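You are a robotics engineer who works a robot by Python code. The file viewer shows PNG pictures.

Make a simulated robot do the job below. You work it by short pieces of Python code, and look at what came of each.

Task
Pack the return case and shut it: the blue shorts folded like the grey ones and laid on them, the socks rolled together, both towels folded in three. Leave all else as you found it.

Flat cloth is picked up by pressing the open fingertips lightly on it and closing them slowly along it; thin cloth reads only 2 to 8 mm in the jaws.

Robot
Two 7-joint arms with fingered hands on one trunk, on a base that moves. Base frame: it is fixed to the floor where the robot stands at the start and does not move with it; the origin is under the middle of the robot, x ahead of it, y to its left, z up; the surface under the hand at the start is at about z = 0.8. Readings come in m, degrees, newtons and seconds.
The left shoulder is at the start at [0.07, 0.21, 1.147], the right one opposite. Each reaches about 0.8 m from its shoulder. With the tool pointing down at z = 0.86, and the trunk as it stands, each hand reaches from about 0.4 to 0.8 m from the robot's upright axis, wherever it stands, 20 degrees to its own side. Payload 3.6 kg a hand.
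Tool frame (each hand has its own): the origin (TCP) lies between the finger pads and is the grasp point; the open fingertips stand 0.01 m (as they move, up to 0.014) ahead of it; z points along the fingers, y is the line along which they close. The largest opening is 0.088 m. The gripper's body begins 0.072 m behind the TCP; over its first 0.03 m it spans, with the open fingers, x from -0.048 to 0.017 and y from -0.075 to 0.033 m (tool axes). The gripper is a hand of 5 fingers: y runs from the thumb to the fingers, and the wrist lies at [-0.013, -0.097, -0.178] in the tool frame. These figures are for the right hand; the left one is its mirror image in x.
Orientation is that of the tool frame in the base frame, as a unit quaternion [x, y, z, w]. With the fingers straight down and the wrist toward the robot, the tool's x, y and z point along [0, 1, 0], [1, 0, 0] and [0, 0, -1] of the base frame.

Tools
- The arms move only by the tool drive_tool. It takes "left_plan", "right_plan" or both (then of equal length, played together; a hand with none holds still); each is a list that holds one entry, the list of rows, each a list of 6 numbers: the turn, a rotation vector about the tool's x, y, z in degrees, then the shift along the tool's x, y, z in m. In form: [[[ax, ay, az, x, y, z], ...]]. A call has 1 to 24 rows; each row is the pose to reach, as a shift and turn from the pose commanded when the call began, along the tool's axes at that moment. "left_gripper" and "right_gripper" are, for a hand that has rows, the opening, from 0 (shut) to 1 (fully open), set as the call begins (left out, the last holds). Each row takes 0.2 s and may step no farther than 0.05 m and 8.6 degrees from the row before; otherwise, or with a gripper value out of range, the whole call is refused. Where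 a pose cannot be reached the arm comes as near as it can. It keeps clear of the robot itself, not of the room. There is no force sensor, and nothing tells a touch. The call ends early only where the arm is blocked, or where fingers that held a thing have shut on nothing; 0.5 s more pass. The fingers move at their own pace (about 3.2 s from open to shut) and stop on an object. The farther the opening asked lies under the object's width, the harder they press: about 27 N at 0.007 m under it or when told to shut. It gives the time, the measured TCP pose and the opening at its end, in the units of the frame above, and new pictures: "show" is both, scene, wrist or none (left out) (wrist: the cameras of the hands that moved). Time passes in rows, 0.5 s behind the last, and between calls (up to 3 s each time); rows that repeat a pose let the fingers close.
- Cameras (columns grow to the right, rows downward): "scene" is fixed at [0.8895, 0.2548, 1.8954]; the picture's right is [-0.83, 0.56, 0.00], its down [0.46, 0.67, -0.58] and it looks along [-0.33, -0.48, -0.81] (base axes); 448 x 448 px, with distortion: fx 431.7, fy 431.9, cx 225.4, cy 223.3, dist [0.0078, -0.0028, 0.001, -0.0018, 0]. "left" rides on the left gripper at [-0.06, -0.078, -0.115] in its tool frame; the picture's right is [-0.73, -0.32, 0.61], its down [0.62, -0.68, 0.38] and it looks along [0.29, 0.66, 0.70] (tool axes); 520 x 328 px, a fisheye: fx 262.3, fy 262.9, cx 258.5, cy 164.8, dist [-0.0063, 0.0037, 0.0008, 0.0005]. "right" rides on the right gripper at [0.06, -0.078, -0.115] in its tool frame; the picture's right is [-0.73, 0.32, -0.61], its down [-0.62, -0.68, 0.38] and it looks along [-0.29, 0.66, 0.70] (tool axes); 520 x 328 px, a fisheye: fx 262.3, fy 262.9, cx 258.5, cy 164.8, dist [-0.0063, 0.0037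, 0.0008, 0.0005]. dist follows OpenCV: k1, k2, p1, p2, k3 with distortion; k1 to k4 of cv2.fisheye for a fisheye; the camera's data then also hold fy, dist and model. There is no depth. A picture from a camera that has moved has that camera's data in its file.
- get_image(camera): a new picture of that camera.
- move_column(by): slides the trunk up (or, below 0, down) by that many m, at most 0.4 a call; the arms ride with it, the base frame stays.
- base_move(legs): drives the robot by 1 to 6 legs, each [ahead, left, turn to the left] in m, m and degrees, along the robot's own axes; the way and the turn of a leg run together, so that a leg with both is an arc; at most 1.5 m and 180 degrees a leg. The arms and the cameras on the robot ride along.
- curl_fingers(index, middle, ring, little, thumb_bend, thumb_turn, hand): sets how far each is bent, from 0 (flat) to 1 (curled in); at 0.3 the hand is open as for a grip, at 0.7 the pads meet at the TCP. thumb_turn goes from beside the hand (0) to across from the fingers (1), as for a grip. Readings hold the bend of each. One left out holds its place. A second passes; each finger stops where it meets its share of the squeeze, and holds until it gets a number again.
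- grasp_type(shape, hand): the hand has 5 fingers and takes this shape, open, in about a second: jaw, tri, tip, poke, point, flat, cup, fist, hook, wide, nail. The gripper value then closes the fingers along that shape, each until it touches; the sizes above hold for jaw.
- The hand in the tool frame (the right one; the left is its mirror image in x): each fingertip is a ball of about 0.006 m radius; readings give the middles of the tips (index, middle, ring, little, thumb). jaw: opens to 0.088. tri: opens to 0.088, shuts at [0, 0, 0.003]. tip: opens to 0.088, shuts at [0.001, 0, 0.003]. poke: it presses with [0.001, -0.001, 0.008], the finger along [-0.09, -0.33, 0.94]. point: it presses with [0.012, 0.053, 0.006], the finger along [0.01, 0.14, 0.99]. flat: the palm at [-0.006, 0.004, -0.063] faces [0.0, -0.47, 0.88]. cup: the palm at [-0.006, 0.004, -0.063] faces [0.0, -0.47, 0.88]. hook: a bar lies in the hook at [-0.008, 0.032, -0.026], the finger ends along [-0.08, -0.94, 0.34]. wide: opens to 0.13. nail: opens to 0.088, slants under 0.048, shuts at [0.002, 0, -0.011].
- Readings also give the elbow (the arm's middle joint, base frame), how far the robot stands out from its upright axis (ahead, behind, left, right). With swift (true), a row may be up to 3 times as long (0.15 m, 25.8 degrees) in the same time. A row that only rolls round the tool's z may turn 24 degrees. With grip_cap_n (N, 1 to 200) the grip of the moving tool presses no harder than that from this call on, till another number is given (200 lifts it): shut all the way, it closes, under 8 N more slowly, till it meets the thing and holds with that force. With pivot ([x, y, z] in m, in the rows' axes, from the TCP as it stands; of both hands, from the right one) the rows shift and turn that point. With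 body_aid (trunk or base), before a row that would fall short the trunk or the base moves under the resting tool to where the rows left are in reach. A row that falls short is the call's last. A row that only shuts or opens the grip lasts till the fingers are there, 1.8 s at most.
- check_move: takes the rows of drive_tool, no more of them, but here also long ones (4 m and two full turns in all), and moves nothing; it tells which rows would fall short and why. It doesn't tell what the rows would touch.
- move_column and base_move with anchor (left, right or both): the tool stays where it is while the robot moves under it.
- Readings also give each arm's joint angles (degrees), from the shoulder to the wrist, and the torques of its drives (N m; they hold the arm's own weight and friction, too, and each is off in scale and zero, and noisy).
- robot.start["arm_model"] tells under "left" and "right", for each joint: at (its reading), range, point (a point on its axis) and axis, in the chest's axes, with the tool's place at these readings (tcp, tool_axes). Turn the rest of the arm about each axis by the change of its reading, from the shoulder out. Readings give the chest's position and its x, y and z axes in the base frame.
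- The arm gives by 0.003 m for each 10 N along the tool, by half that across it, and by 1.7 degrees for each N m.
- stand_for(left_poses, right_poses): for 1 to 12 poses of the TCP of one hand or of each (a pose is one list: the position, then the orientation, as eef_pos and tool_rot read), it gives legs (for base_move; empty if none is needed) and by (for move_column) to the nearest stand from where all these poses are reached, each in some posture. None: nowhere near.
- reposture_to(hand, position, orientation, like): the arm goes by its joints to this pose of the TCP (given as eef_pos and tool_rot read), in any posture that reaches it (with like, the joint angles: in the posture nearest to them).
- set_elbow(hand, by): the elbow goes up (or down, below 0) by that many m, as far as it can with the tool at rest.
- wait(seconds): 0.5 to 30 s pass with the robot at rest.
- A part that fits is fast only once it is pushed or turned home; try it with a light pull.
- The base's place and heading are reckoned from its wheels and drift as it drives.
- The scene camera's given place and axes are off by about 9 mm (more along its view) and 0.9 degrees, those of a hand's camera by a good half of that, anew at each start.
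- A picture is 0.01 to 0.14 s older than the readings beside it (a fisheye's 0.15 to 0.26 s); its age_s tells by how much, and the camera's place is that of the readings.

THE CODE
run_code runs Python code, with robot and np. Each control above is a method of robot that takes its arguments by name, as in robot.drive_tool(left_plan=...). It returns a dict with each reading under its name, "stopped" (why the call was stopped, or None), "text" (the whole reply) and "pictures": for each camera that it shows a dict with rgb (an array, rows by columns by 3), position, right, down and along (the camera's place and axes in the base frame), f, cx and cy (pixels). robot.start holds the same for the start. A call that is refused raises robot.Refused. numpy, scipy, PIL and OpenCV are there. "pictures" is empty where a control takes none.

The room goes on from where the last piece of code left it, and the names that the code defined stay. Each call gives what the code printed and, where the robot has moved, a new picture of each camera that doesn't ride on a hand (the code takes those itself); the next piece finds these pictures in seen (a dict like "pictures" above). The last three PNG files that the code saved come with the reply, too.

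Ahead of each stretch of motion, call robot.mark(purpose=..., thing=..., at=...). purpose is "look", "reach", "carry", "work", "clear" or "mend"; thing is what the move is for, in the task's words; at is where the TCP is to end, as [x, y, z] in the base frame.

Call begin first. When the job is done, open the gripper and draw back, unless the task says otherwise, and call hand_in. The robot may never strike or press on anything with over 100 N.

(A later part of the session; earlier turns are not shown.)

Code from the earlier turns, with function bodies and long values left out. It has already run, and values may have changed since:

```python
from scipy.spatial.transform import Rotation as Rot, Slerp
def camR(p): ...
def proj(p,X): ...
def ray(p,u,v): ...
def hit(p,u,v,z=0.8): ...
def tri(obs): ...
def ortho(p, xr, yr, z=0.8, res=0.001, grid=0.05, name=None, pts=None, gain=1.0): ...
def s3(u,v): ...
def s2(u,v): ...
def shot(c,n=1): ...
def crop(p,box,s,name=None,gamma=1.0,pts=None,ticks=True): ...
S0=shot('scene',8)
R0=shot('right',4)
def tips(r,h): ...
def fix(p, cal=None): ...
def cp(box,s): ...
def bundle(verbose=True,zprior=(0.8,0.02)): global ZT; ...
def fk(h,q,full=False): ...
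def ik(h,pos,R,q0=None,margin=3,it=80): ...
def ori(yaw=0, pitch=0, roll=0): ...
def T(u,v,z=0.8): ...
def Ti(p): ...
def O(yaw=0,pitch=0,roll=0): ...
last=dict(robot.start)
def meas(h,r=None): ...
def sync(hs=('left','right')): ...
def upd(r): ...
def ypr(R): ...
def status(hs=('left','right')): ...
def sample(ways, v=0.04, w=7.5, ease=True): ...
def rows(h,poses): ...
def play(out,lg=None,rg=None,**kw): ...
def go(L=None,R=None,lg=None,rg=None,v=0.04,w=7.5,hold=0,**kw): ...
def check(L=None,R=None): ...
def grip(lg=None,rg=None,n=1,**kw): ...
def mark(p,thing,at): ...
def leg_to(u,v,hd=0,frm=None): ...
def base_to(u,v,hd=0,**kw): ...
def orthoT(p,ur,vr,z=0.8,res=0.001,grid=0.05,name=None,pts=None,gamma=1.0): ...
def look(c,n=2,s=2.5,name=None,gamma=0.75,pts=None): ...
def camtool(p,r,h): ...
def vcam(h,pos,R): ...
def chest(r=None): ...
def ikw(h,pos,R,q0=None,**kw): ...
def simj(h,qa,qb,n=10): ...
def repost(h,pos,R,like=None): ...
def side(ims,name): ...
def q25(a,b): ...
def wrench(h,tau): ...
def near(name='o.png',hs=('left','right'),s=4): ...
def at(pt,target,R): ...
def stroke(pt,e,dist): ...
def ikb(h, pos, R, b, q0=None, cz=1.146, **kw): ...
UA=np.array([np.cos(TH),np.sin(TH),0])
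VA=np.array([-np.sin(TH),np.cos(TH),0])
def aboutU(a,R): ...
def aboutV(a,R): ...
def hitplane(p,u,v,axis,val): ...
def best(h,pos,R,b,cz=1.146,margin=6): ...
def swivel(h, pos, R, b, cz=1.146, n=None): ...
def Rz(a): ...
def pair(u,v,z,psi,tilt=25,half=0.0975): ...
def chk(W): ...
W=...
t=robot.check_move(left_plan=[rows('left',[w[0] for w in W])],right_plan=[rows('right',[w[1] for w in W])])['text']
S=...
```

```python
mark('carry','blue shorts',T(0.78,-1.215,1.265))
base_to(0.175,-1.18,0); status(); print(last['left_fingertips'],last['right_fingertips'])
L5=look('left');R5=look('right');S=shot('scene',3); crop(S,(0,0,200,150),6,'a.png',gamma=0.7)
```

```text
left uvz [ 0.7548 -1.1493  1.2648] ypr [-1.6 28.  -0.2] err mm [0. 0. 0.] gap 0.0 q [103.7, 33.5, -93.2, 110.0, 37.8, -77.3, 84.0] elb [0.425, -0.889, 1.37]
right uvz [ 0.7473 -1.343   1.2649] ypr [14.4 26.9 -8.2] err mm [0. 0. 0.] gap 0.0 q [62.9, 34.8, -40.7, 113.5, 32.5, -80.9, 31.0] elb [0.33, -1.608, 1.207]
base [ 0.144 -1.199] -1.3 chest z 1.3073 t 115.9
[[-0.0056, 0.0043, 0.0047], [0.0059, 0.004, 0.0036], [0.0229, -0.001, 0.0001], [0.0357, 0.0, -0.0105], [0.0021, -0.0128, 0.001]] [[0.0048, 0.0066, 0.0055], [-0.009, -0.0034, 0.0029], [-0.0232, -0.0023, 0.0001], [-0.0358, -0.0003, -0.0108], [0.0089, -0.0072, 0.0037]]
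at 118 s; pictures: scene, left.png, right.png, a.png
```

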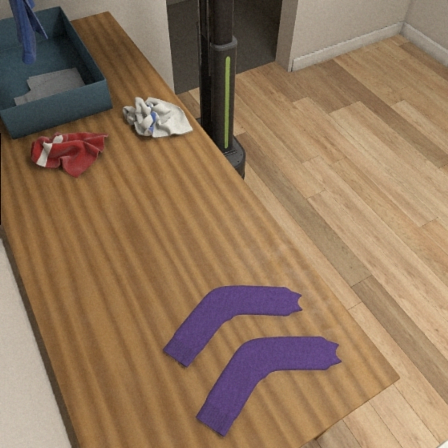

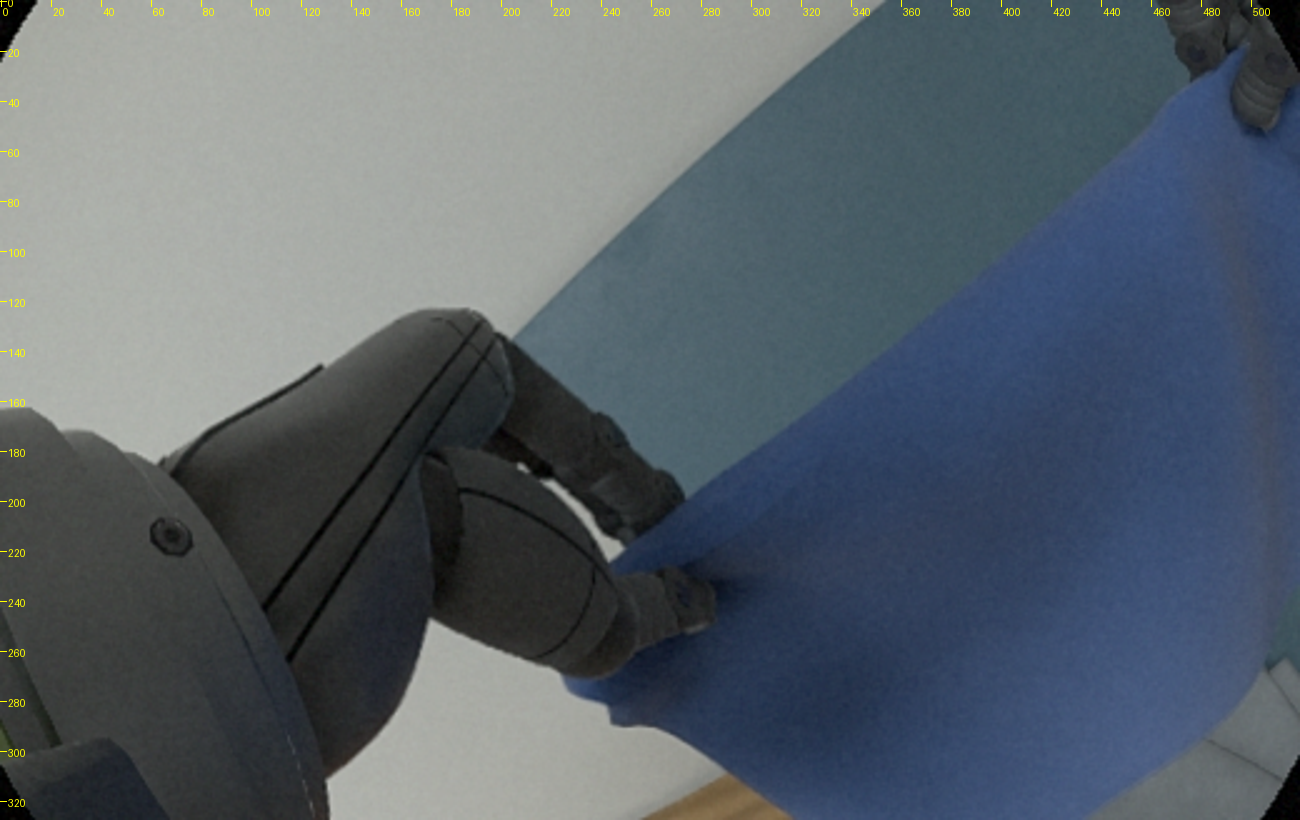

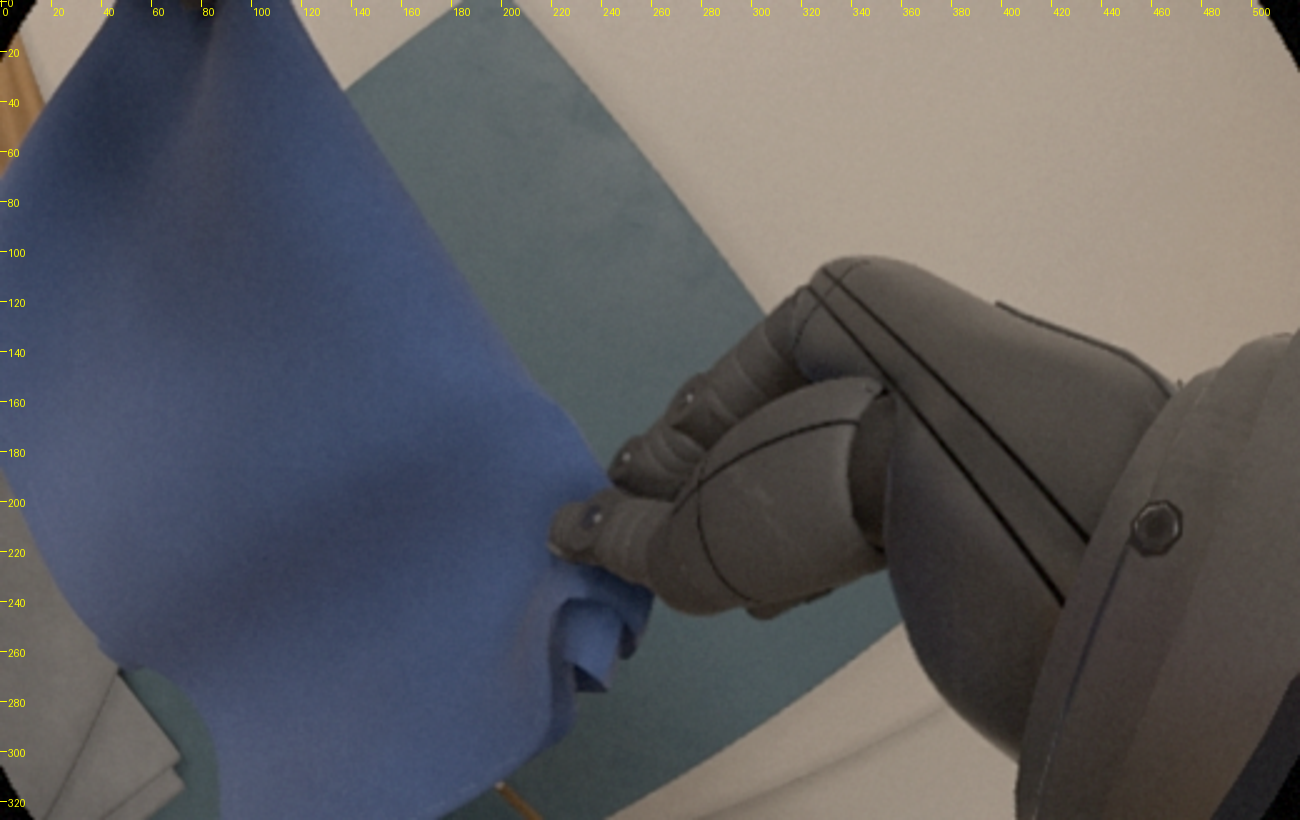

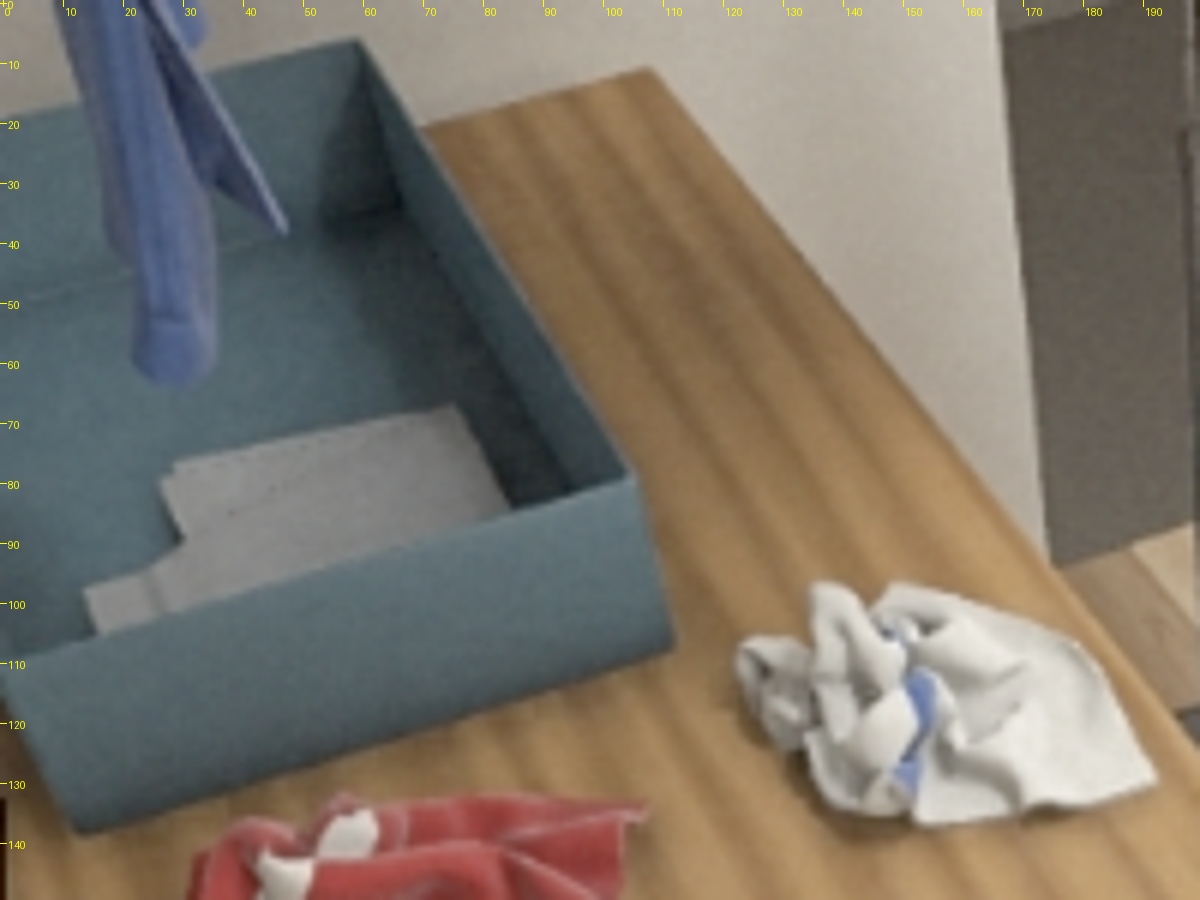

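```python
Rf=fix(R5);Lf=fix(L5)
print(Ti(hit(Rf,*q25(179,763),0.824)),Ti(hit(Rf,*q25(185,787),0.821)),Ti(hit(Lf,*q25(1286,658),0.821)),Ti(hit(Lf,*q25(1269,668),0.824)))
print('hinge right end',Ti(hit(Rf,*q25(497,785),0.935)))
side([orthoT(Lf,(0.55,1.0),(-1.5,-1.0),z=0.824,res=0.0008,gamma=0.7),orthoT(Rf,(0.55,1.0),(-1.5,-1.0),z=0.824,res=0.0008,gamma=0.7)],'o.png')
Sf=fix(S)
print('waist tip',hitplane(Sf,28,63,1,-1.11),'leg tip',hitplane(Sf,47,38.5,1,-1.14))
```

```text
[ 0.82132097 -1.34005901  0.824     ] [ 0.81262247 -1.35582752  0.821     ] [ 0.81077814 -1.35440709  0.821     ] [ 0.81390142 -1.33886302  0.824     ]
hinge right end [ 0.96157063 -1.51752559  0.935     ]
waist tip [ 0.7788 -1.11    1.0278] leg tip [ 0.6901 -1.14    1.0742]
at 118 s; pictures: o.png
```

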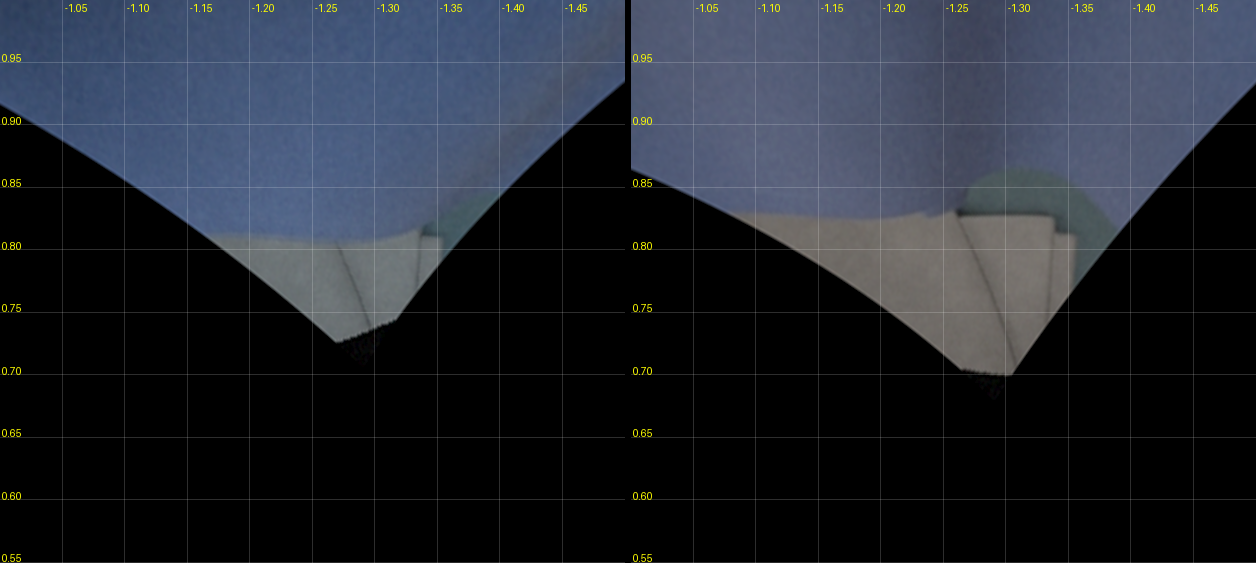

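```python
du=0.027; vc=-1.2115
Wa=[pair(0.85+du,vc,1.20,90,30),pair(0.876+du,vc,1.085,90,33)]
Wb=[pair(u+du,vc,z,90,t) for u,z,t in ((0.866,1.025,33),(0.84,1.006,33),(0.79,0.997,33),(0.72,0.957,30),(0.665,0.918,22),(0.632,0.90,12))]
t=robot.check_move(left_plan=[rows('left',[w[0] for w in Wa+Wb])],right_plan=[rows('right',[w[1] for w in Wa+Wb])])['text']; print(t[:300])
if t.startswith('every row'):
    mark('carry','blue shorts',T(0.632+du,vc,0.90))
    W=Wa+Wb[:3]
    go(L=[w[0] for w in W],R=[w[1] for w in W],v=0.03,w=5); status()
    L5=look('left');R5=look('right');S=shot('scene',3); crop(S,(0,0,130,130),8,'a.png',gamma=0.7)
```

```text
every row is in reach
left fingertips at the last pose, as now bent (base frame): [[0.577, -1.167, 0.897], [0.578, -1.156, 0.897], [0.573, -1.139, 0.899], [0.573, -1.126, 0.909], [0.561, -1.159, 0.895]]
right fingertips at the last pose, as now bent (base frame): [[0.561, -1.349, 0.896], [0.555, -1.
left uvz [ 0.8181 -1.115   0.9975] ypr [-0.1 33.  -0. ] err mm [ 0.1 -1.   0.5] gap 0.0 q [70.9, 28.9, -101.6, 85.9, -5.5, -58.7, 103.7] elb [0.423, -0.91, 1.209]
right uvz [ 0.8155 -1.309   0.9973] ypr [15.4 31.7 -9.7] err mm [-0.5  0.   0.3] gap 0.0 q [38.1, 23.8, -48.8, 84.9, -2.1, -38.1, 38.0] elb [0.285, -1.547, 1.091]
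base [ 0.144 -1.199] -1.3 chest z 1.3073 t 121.4
at 122 s; pictures: scene, left.png, right.png, a.png
```

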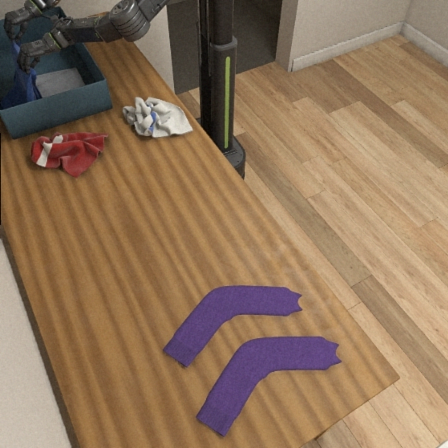

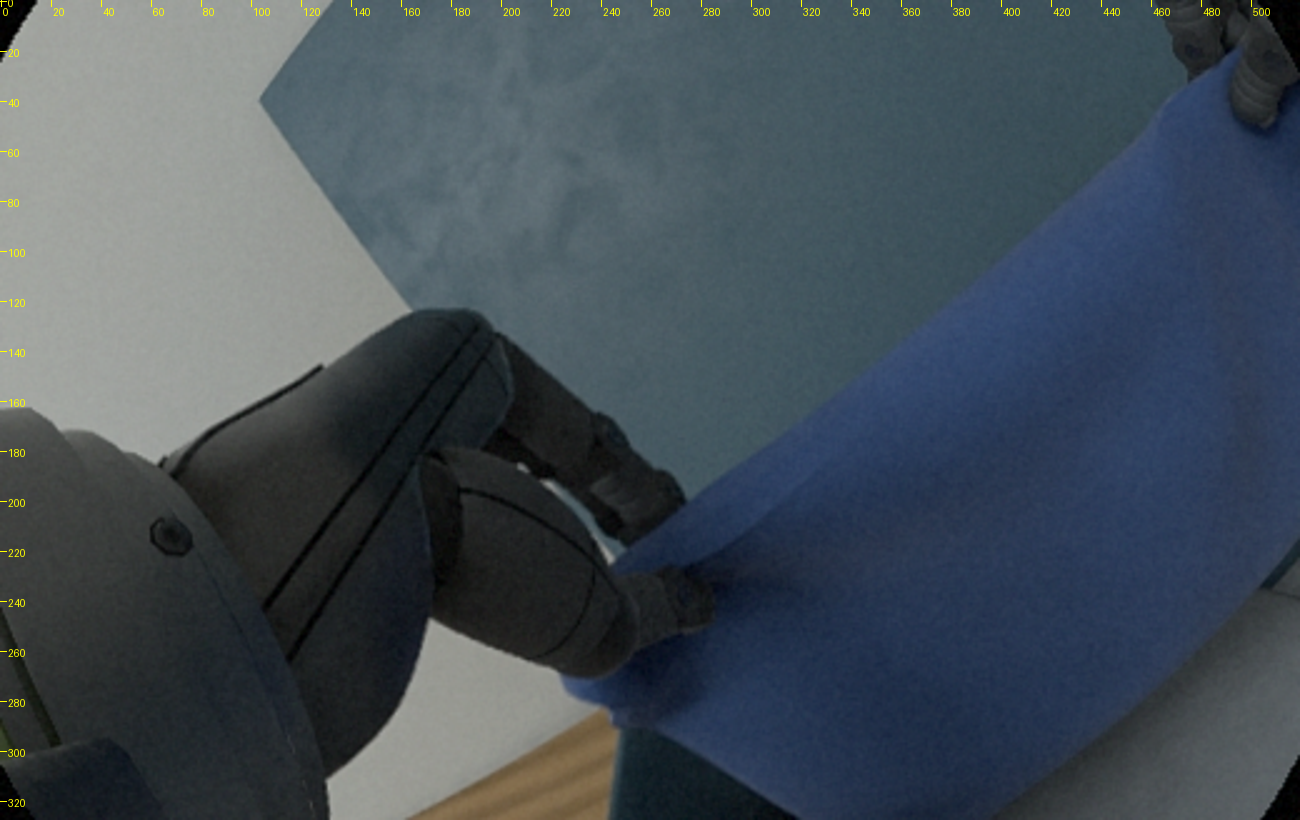

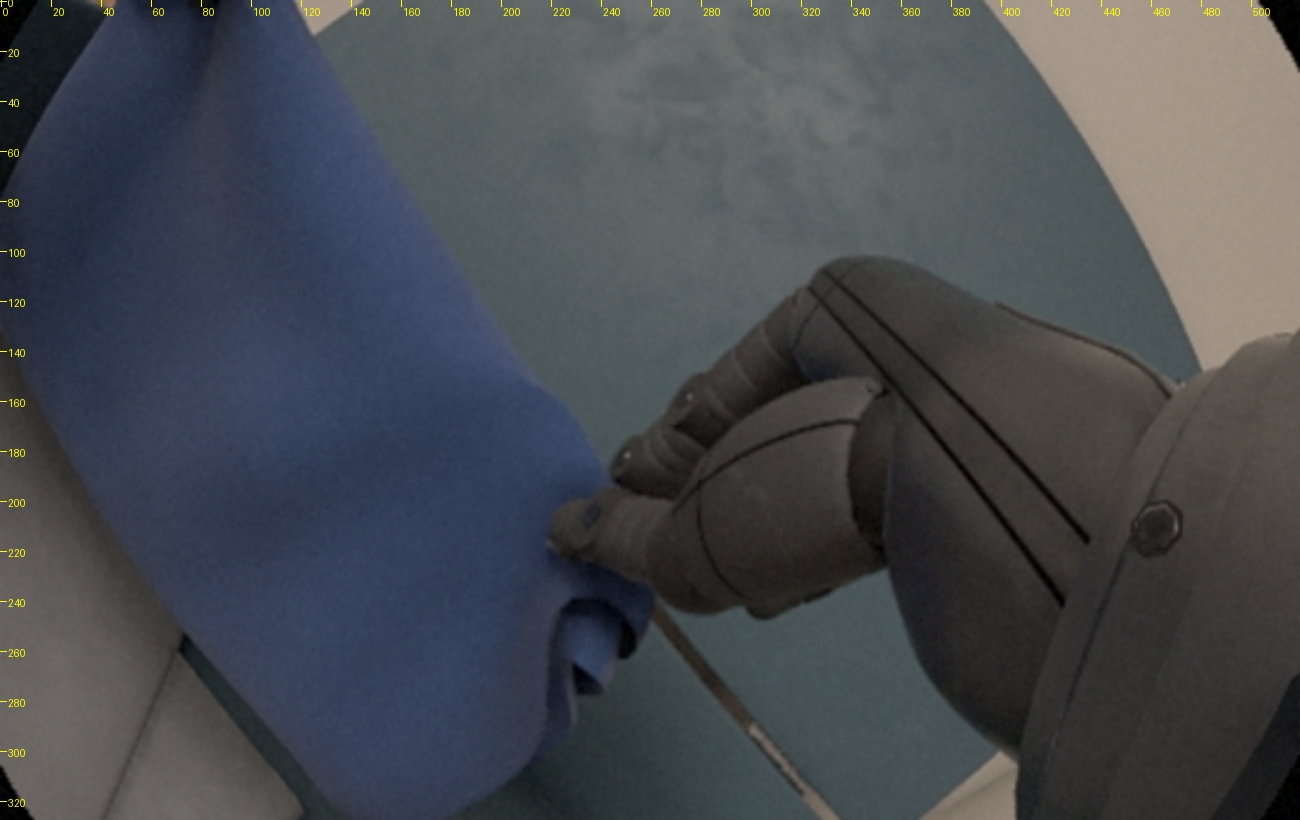

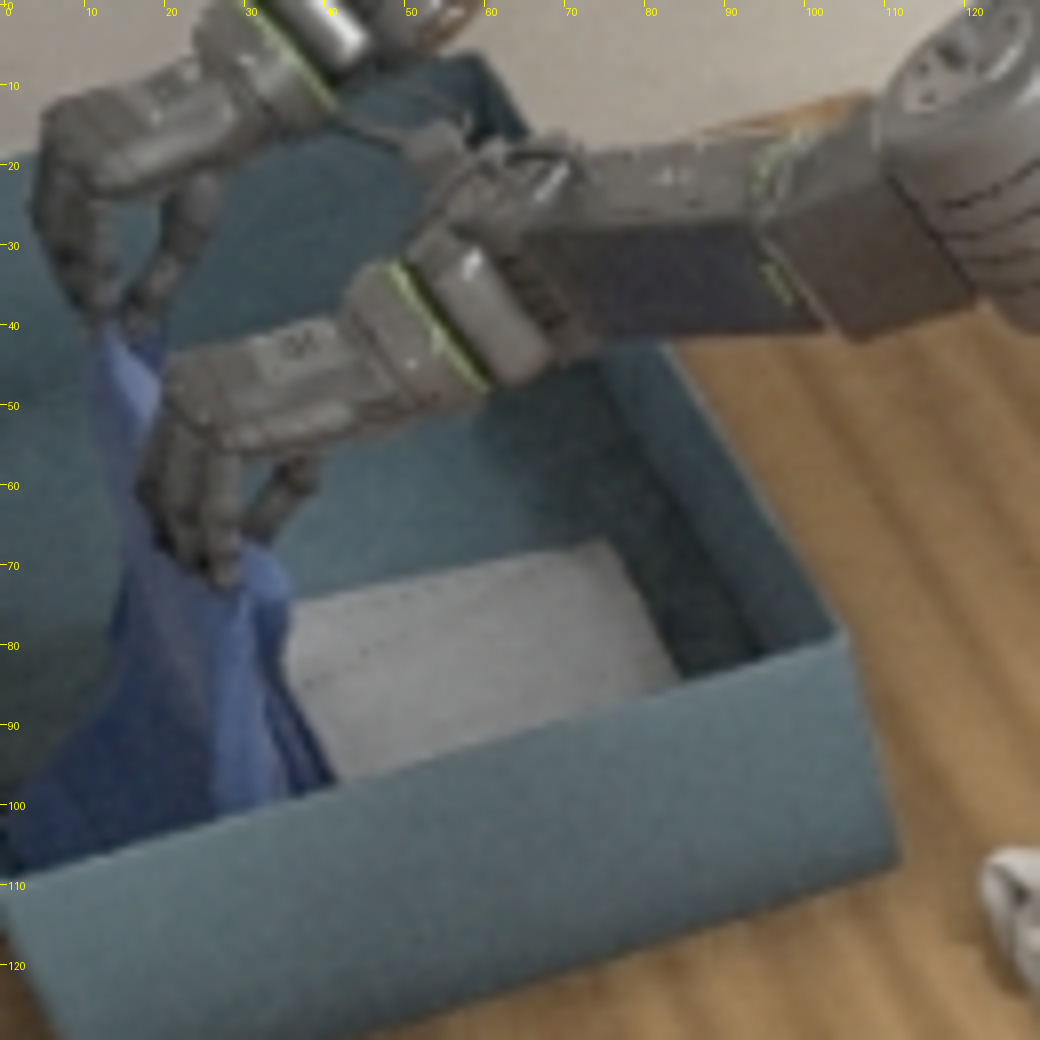

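```python
W=Wb[3:]
go(L=[w[0] for w in W],R=[w[1] for w in W],v=0.025,w=5); status()
L5=look('left');R5=look('right');S=shot('scene',3); crop(S,(0,0,130,130),8,'a.png',gamma=0.7)
```

```text
left uvz [ 0.66   -1.115   0.8996] ypr [-0.2 12.2  0.2] err mm [-0.  -1.  -0.4] gap 0.0 q [63.5, 34.9, -106.6, 105.4, 4.8, -69.4, 102.5] elb [0.397, -0.878, 1.18]
right uvz [ 0.6576 -1.3086  0.8998] ypr [17.8 11.6 -3.6] err mm [-0.4  0.4 -0.2] gap 0.0 q [21.8, 32.3, -50.7, 105.0, 5.5, -54.5, 39.1] elb [0.206, -1.58, 1.062]
base [ 0.144 -1.199] -1.3 chest z 1.3072 t 124.0
at 124 s; pictures: scene, left.png, right.png, a.png
```

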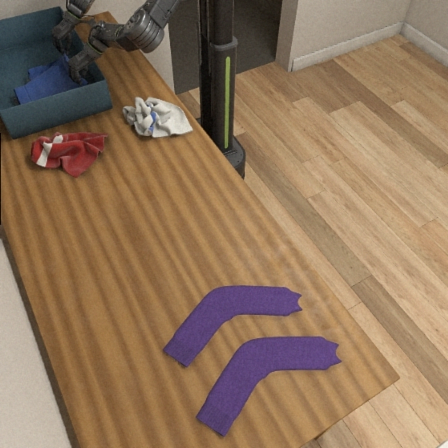

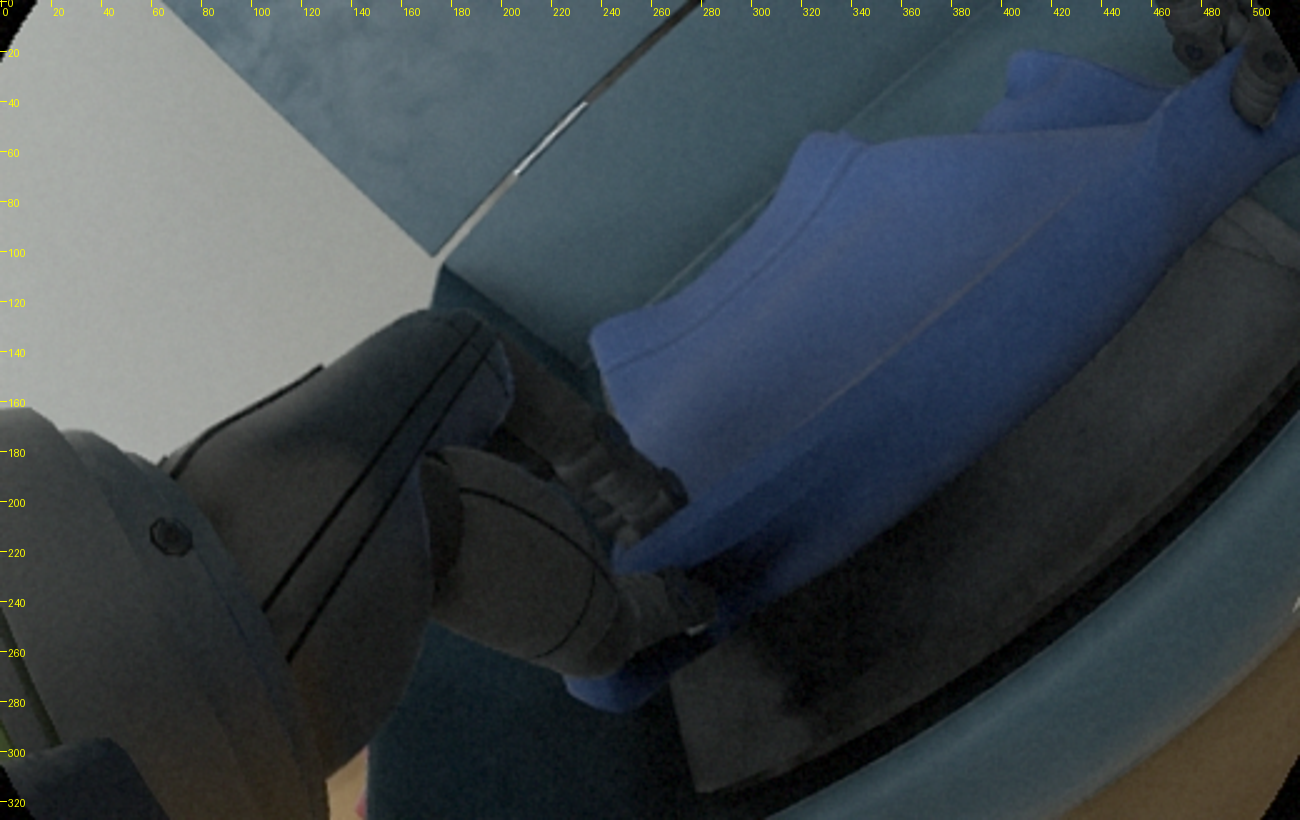

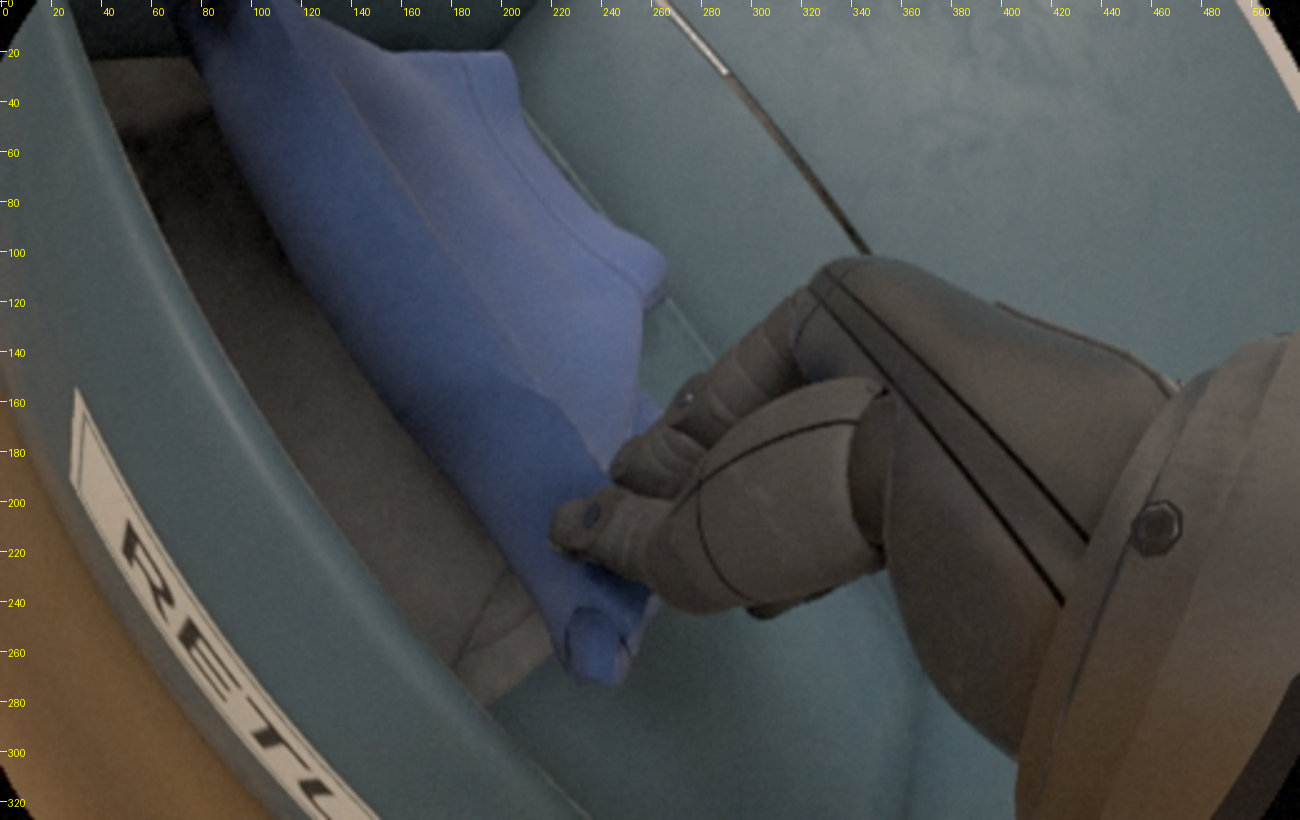

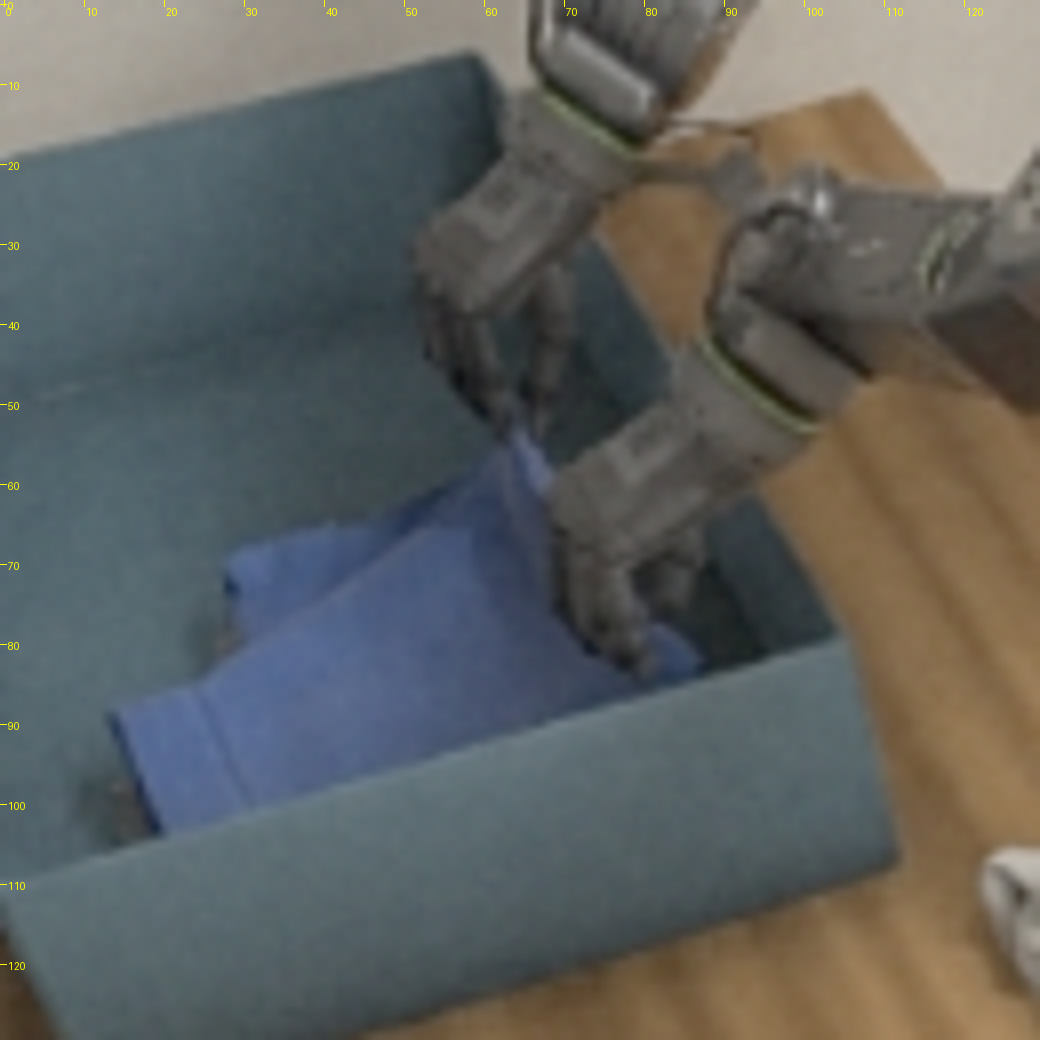

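```python
mark('clear','blue shorts',T(0.66,vc,1.08))
w=pair(0.632+du-0.004,vc,0.888,90,3)
go(L=[w[0]],R=[w[1]],v=0.01,w=4)
grip(0.45,0.45)
W=[pair(0.665,vc,0.95,90,0,0.10),pair(0.66,vc,1.08,90,-3,0.14)]
go(L=[w[0] for w in W],R=[w[1] for w in W],v=0.035); status()
L5=look('left');R5=look('right');S=shot('scene',3)
side([orthoT(fix(L5),(0.55,1.0),(-1.5,-1.0),z=0.845,res=0.0008,gamma=0.7),orthoT(fix(R5),(0.55,1.0),(-1.5,-1.0),z=0.845,res=0.0008,gamma=0.7),crop(S,(0,20,120,130),5,gamma=0.7)],'o.png')
```

```text
left uvz [ 0.6609 -1.0722  1.0799] ypr [ 0.1 -2.8 -0.2] err mm [-0.1 -0.7 -0.1] gap 0.0406 q [95.1, 46.7, -104.4, 118.6, 53.3, -71.4, 82.5] elb [0.397, -0.827, 1.32]
right uvz [ 0.6585 -1.3513  1.0798] ypr [18.2 -2.6  1. ] err mm [-0.5  0.2 -0.2] gap 0.0397 q [58.7, 47.3, -60.2, 116.0, 51.4, -77.1, 41.7] elb [0.282, -1.652, 1.202]
base [ 0.144 -1.199] -1.3 chest z 1.3067 t 127.9
at 128 s; pictures: scene, left.png, right.png, o.png
```

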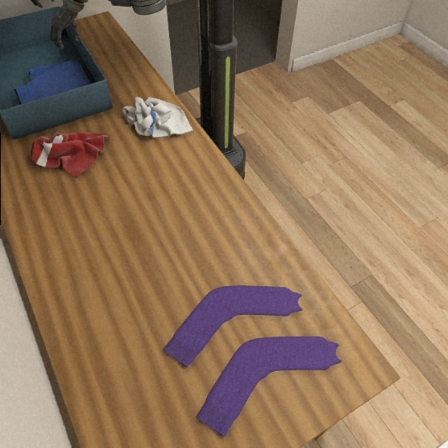

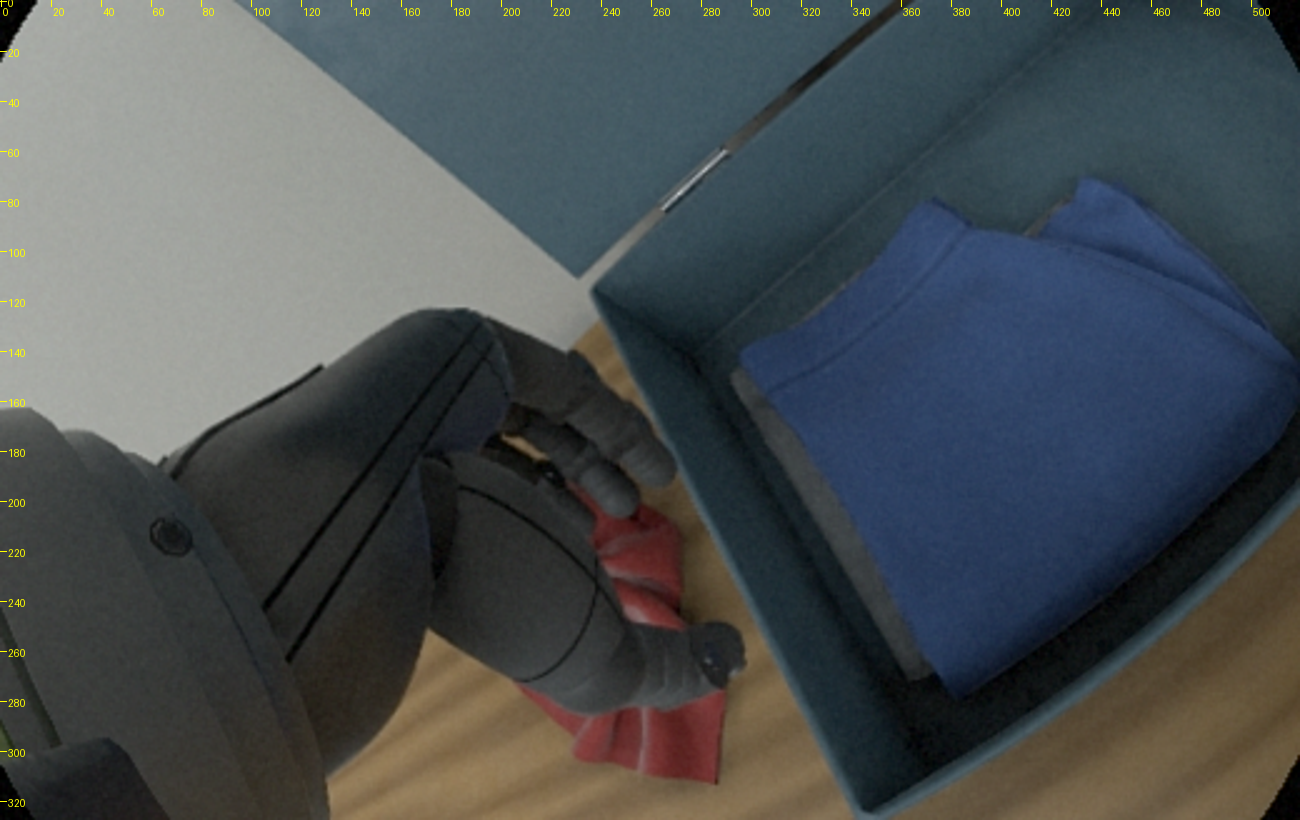

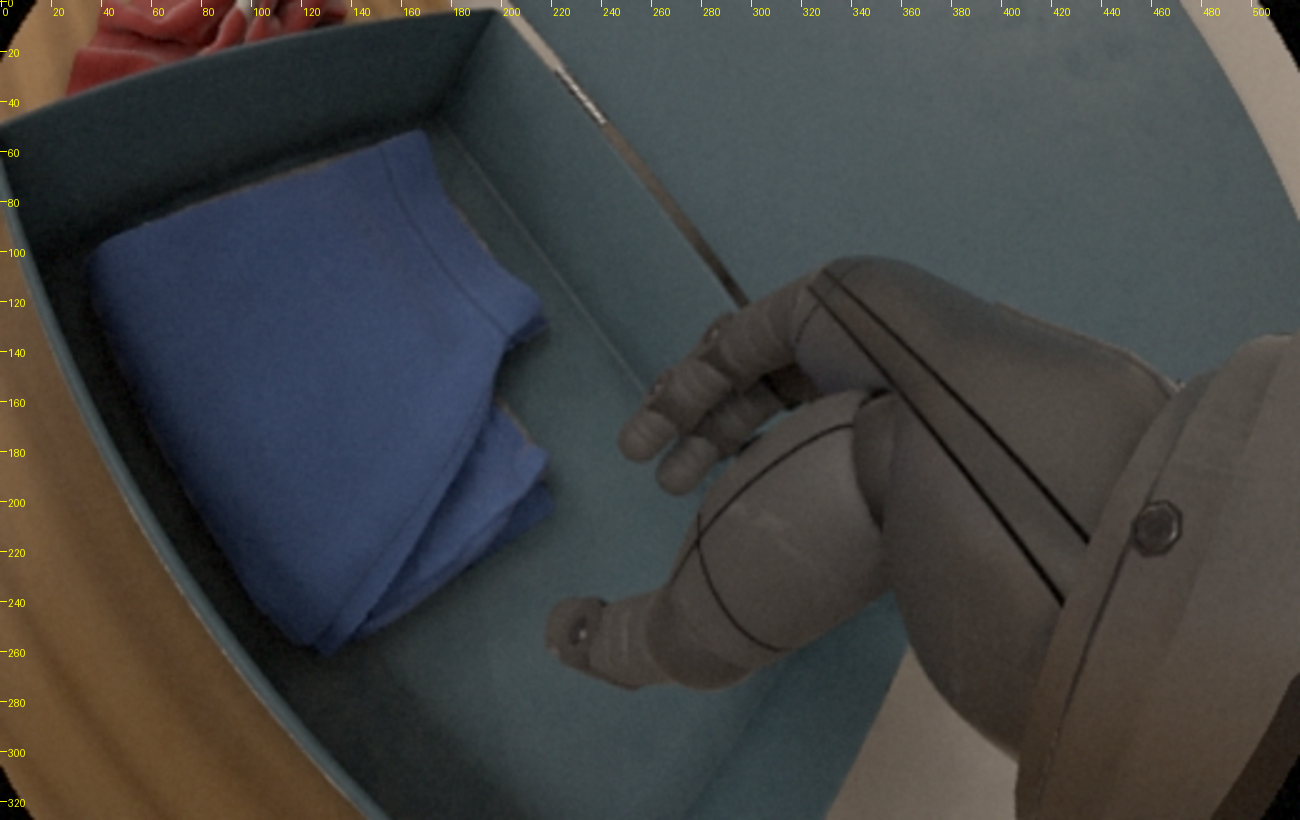

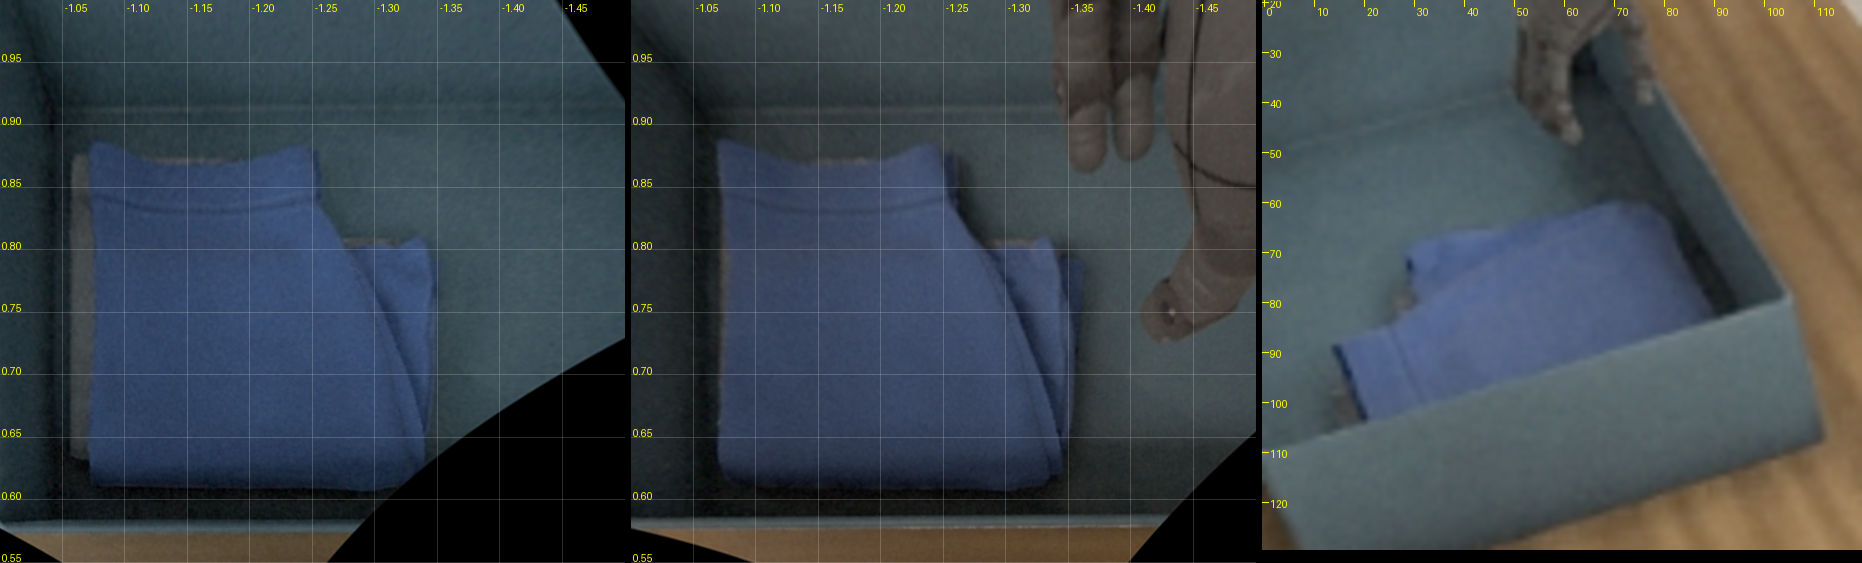

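```python
Lc,Rc=L5,R5; rc=dict(last)
S=shot('scene',6)
orthoT(fix(S),(0.33,0.85),(-0.22,0.3),z=0.804,res=0.0005,name='o.png',gamma=0.8)
for b in ((0.10,-0.22,20),(0.14,-0.30,35),(0.06,-0.12,0),(0.08,-0.2,15)):
    print(b,'pick',swivel('left',T(0.43,-0.025,0.81),O(-26),b,1.146),swivel('right',T(0.76,-0.055,0.81),O(24),b,1.146))
    print('   place',swivel('left',T(0.44,0.135,0.81),O(-26),b,1.146),swivel('right',T(0.77,0.13,0.81),O(24),b,1.146))
```

```text
(0.1, -0.22, 20) pick [(13, [93, 42, -130, 131, 23, -43, 77], [0.26, 0.26, 1.14])] [(35, [80, 16, -105, 60, 57, -46, 60], [0.54, -0.34, 1.09])]
   place [(26, [82, 69, -112, 118, 64, -29, 13], [0.12, 0.31, 1.12])] []
(0.14, -0.3, 35) pick [(21, [86, 44, -119, 123, 44, -34, 40], [0.16, 0.21, 1.12])] [(26, [80, 29, -104, 75, 47, -55, 78], [0.62, -0.37, 1.09])]
   place [(30, [47, 55, -63, 101, 80, -51, -25], [0.07, 0.2, 1.02])] []
(0.06, -0.12, 0) pick [(8, [91, 42, -131, 136, 17, -60, 96], [0.37, 0.28, 1.13])] []
   place [(11, [83, 82, -119, 133, 31, -36, 52], [0.2, 0.39, 1.12])] []
(0.08, -0.2, 15) pick [(13, [93, 42, -130, 131, 22, -46, 80], [0.28, 0.27, 1.14])] [(31, [73, 8, -90, 47, 54, -47, 43], [0.49, -0.32, 1.06])]
   place [(24, [77, 72, -108, 120, 58, -31, 20], [0.13, 0.33, 1.11])] []
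at 128 s; pictures: o.png
```

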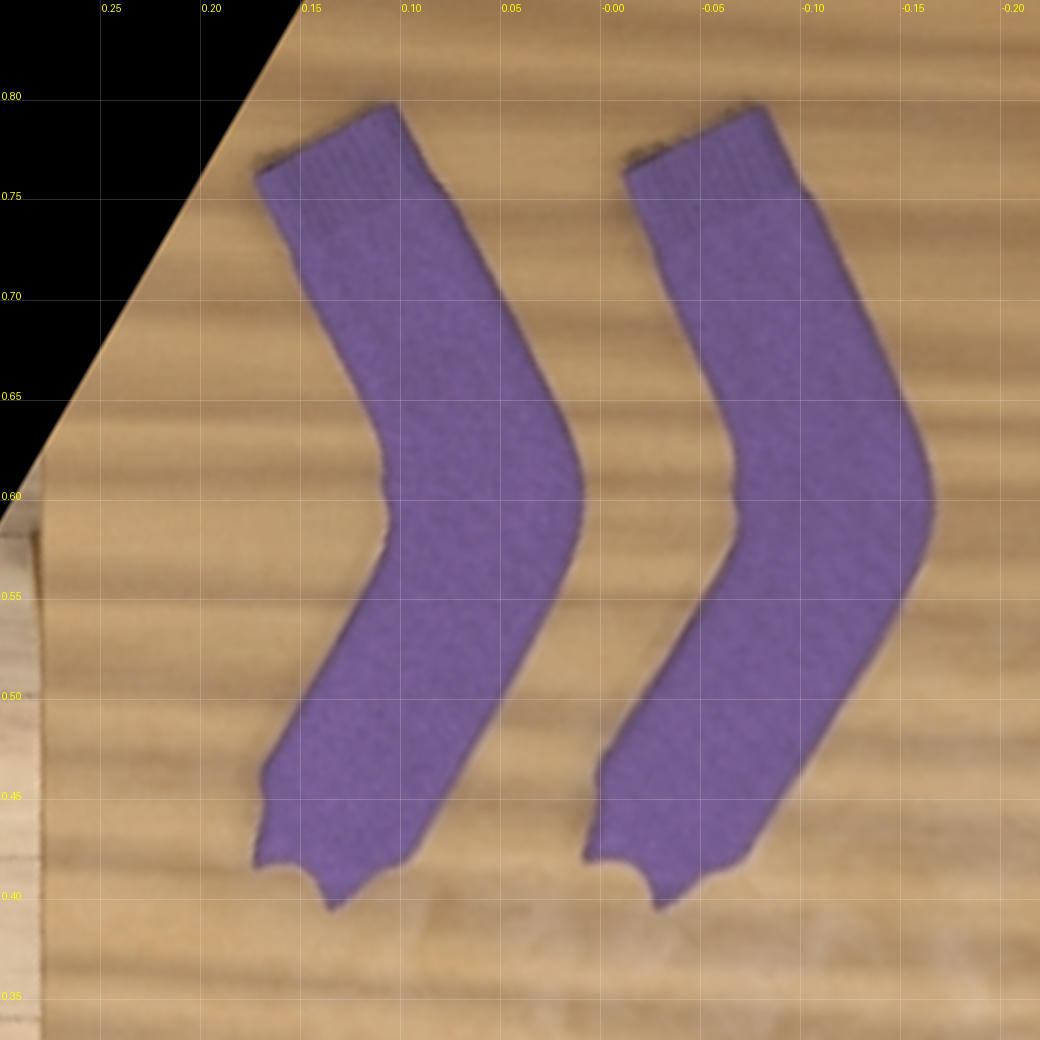

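```python
side([ortho(fix(R0),(-0.1,0.5),(-0.4,0.4),z=0.15,res=0.001,gain=1.5),ortho(fix(S0),(-0.4,0.5),(-0.4,0.4),z=0.15,res=0.0012,gain=1.3)],'o.png')
crop(S,(280,400,360,448),10,'a.png')
print(Ti(hit(fix(S),315,438.5,0.0)),Ti(hit(fix(S),330,428,0.0)))
```

```text
[0.37854237 0.24866147 0.        ] [0.3026225  0.24836981 0.        ]
at 128 s; pictures: o.png, a.png
```

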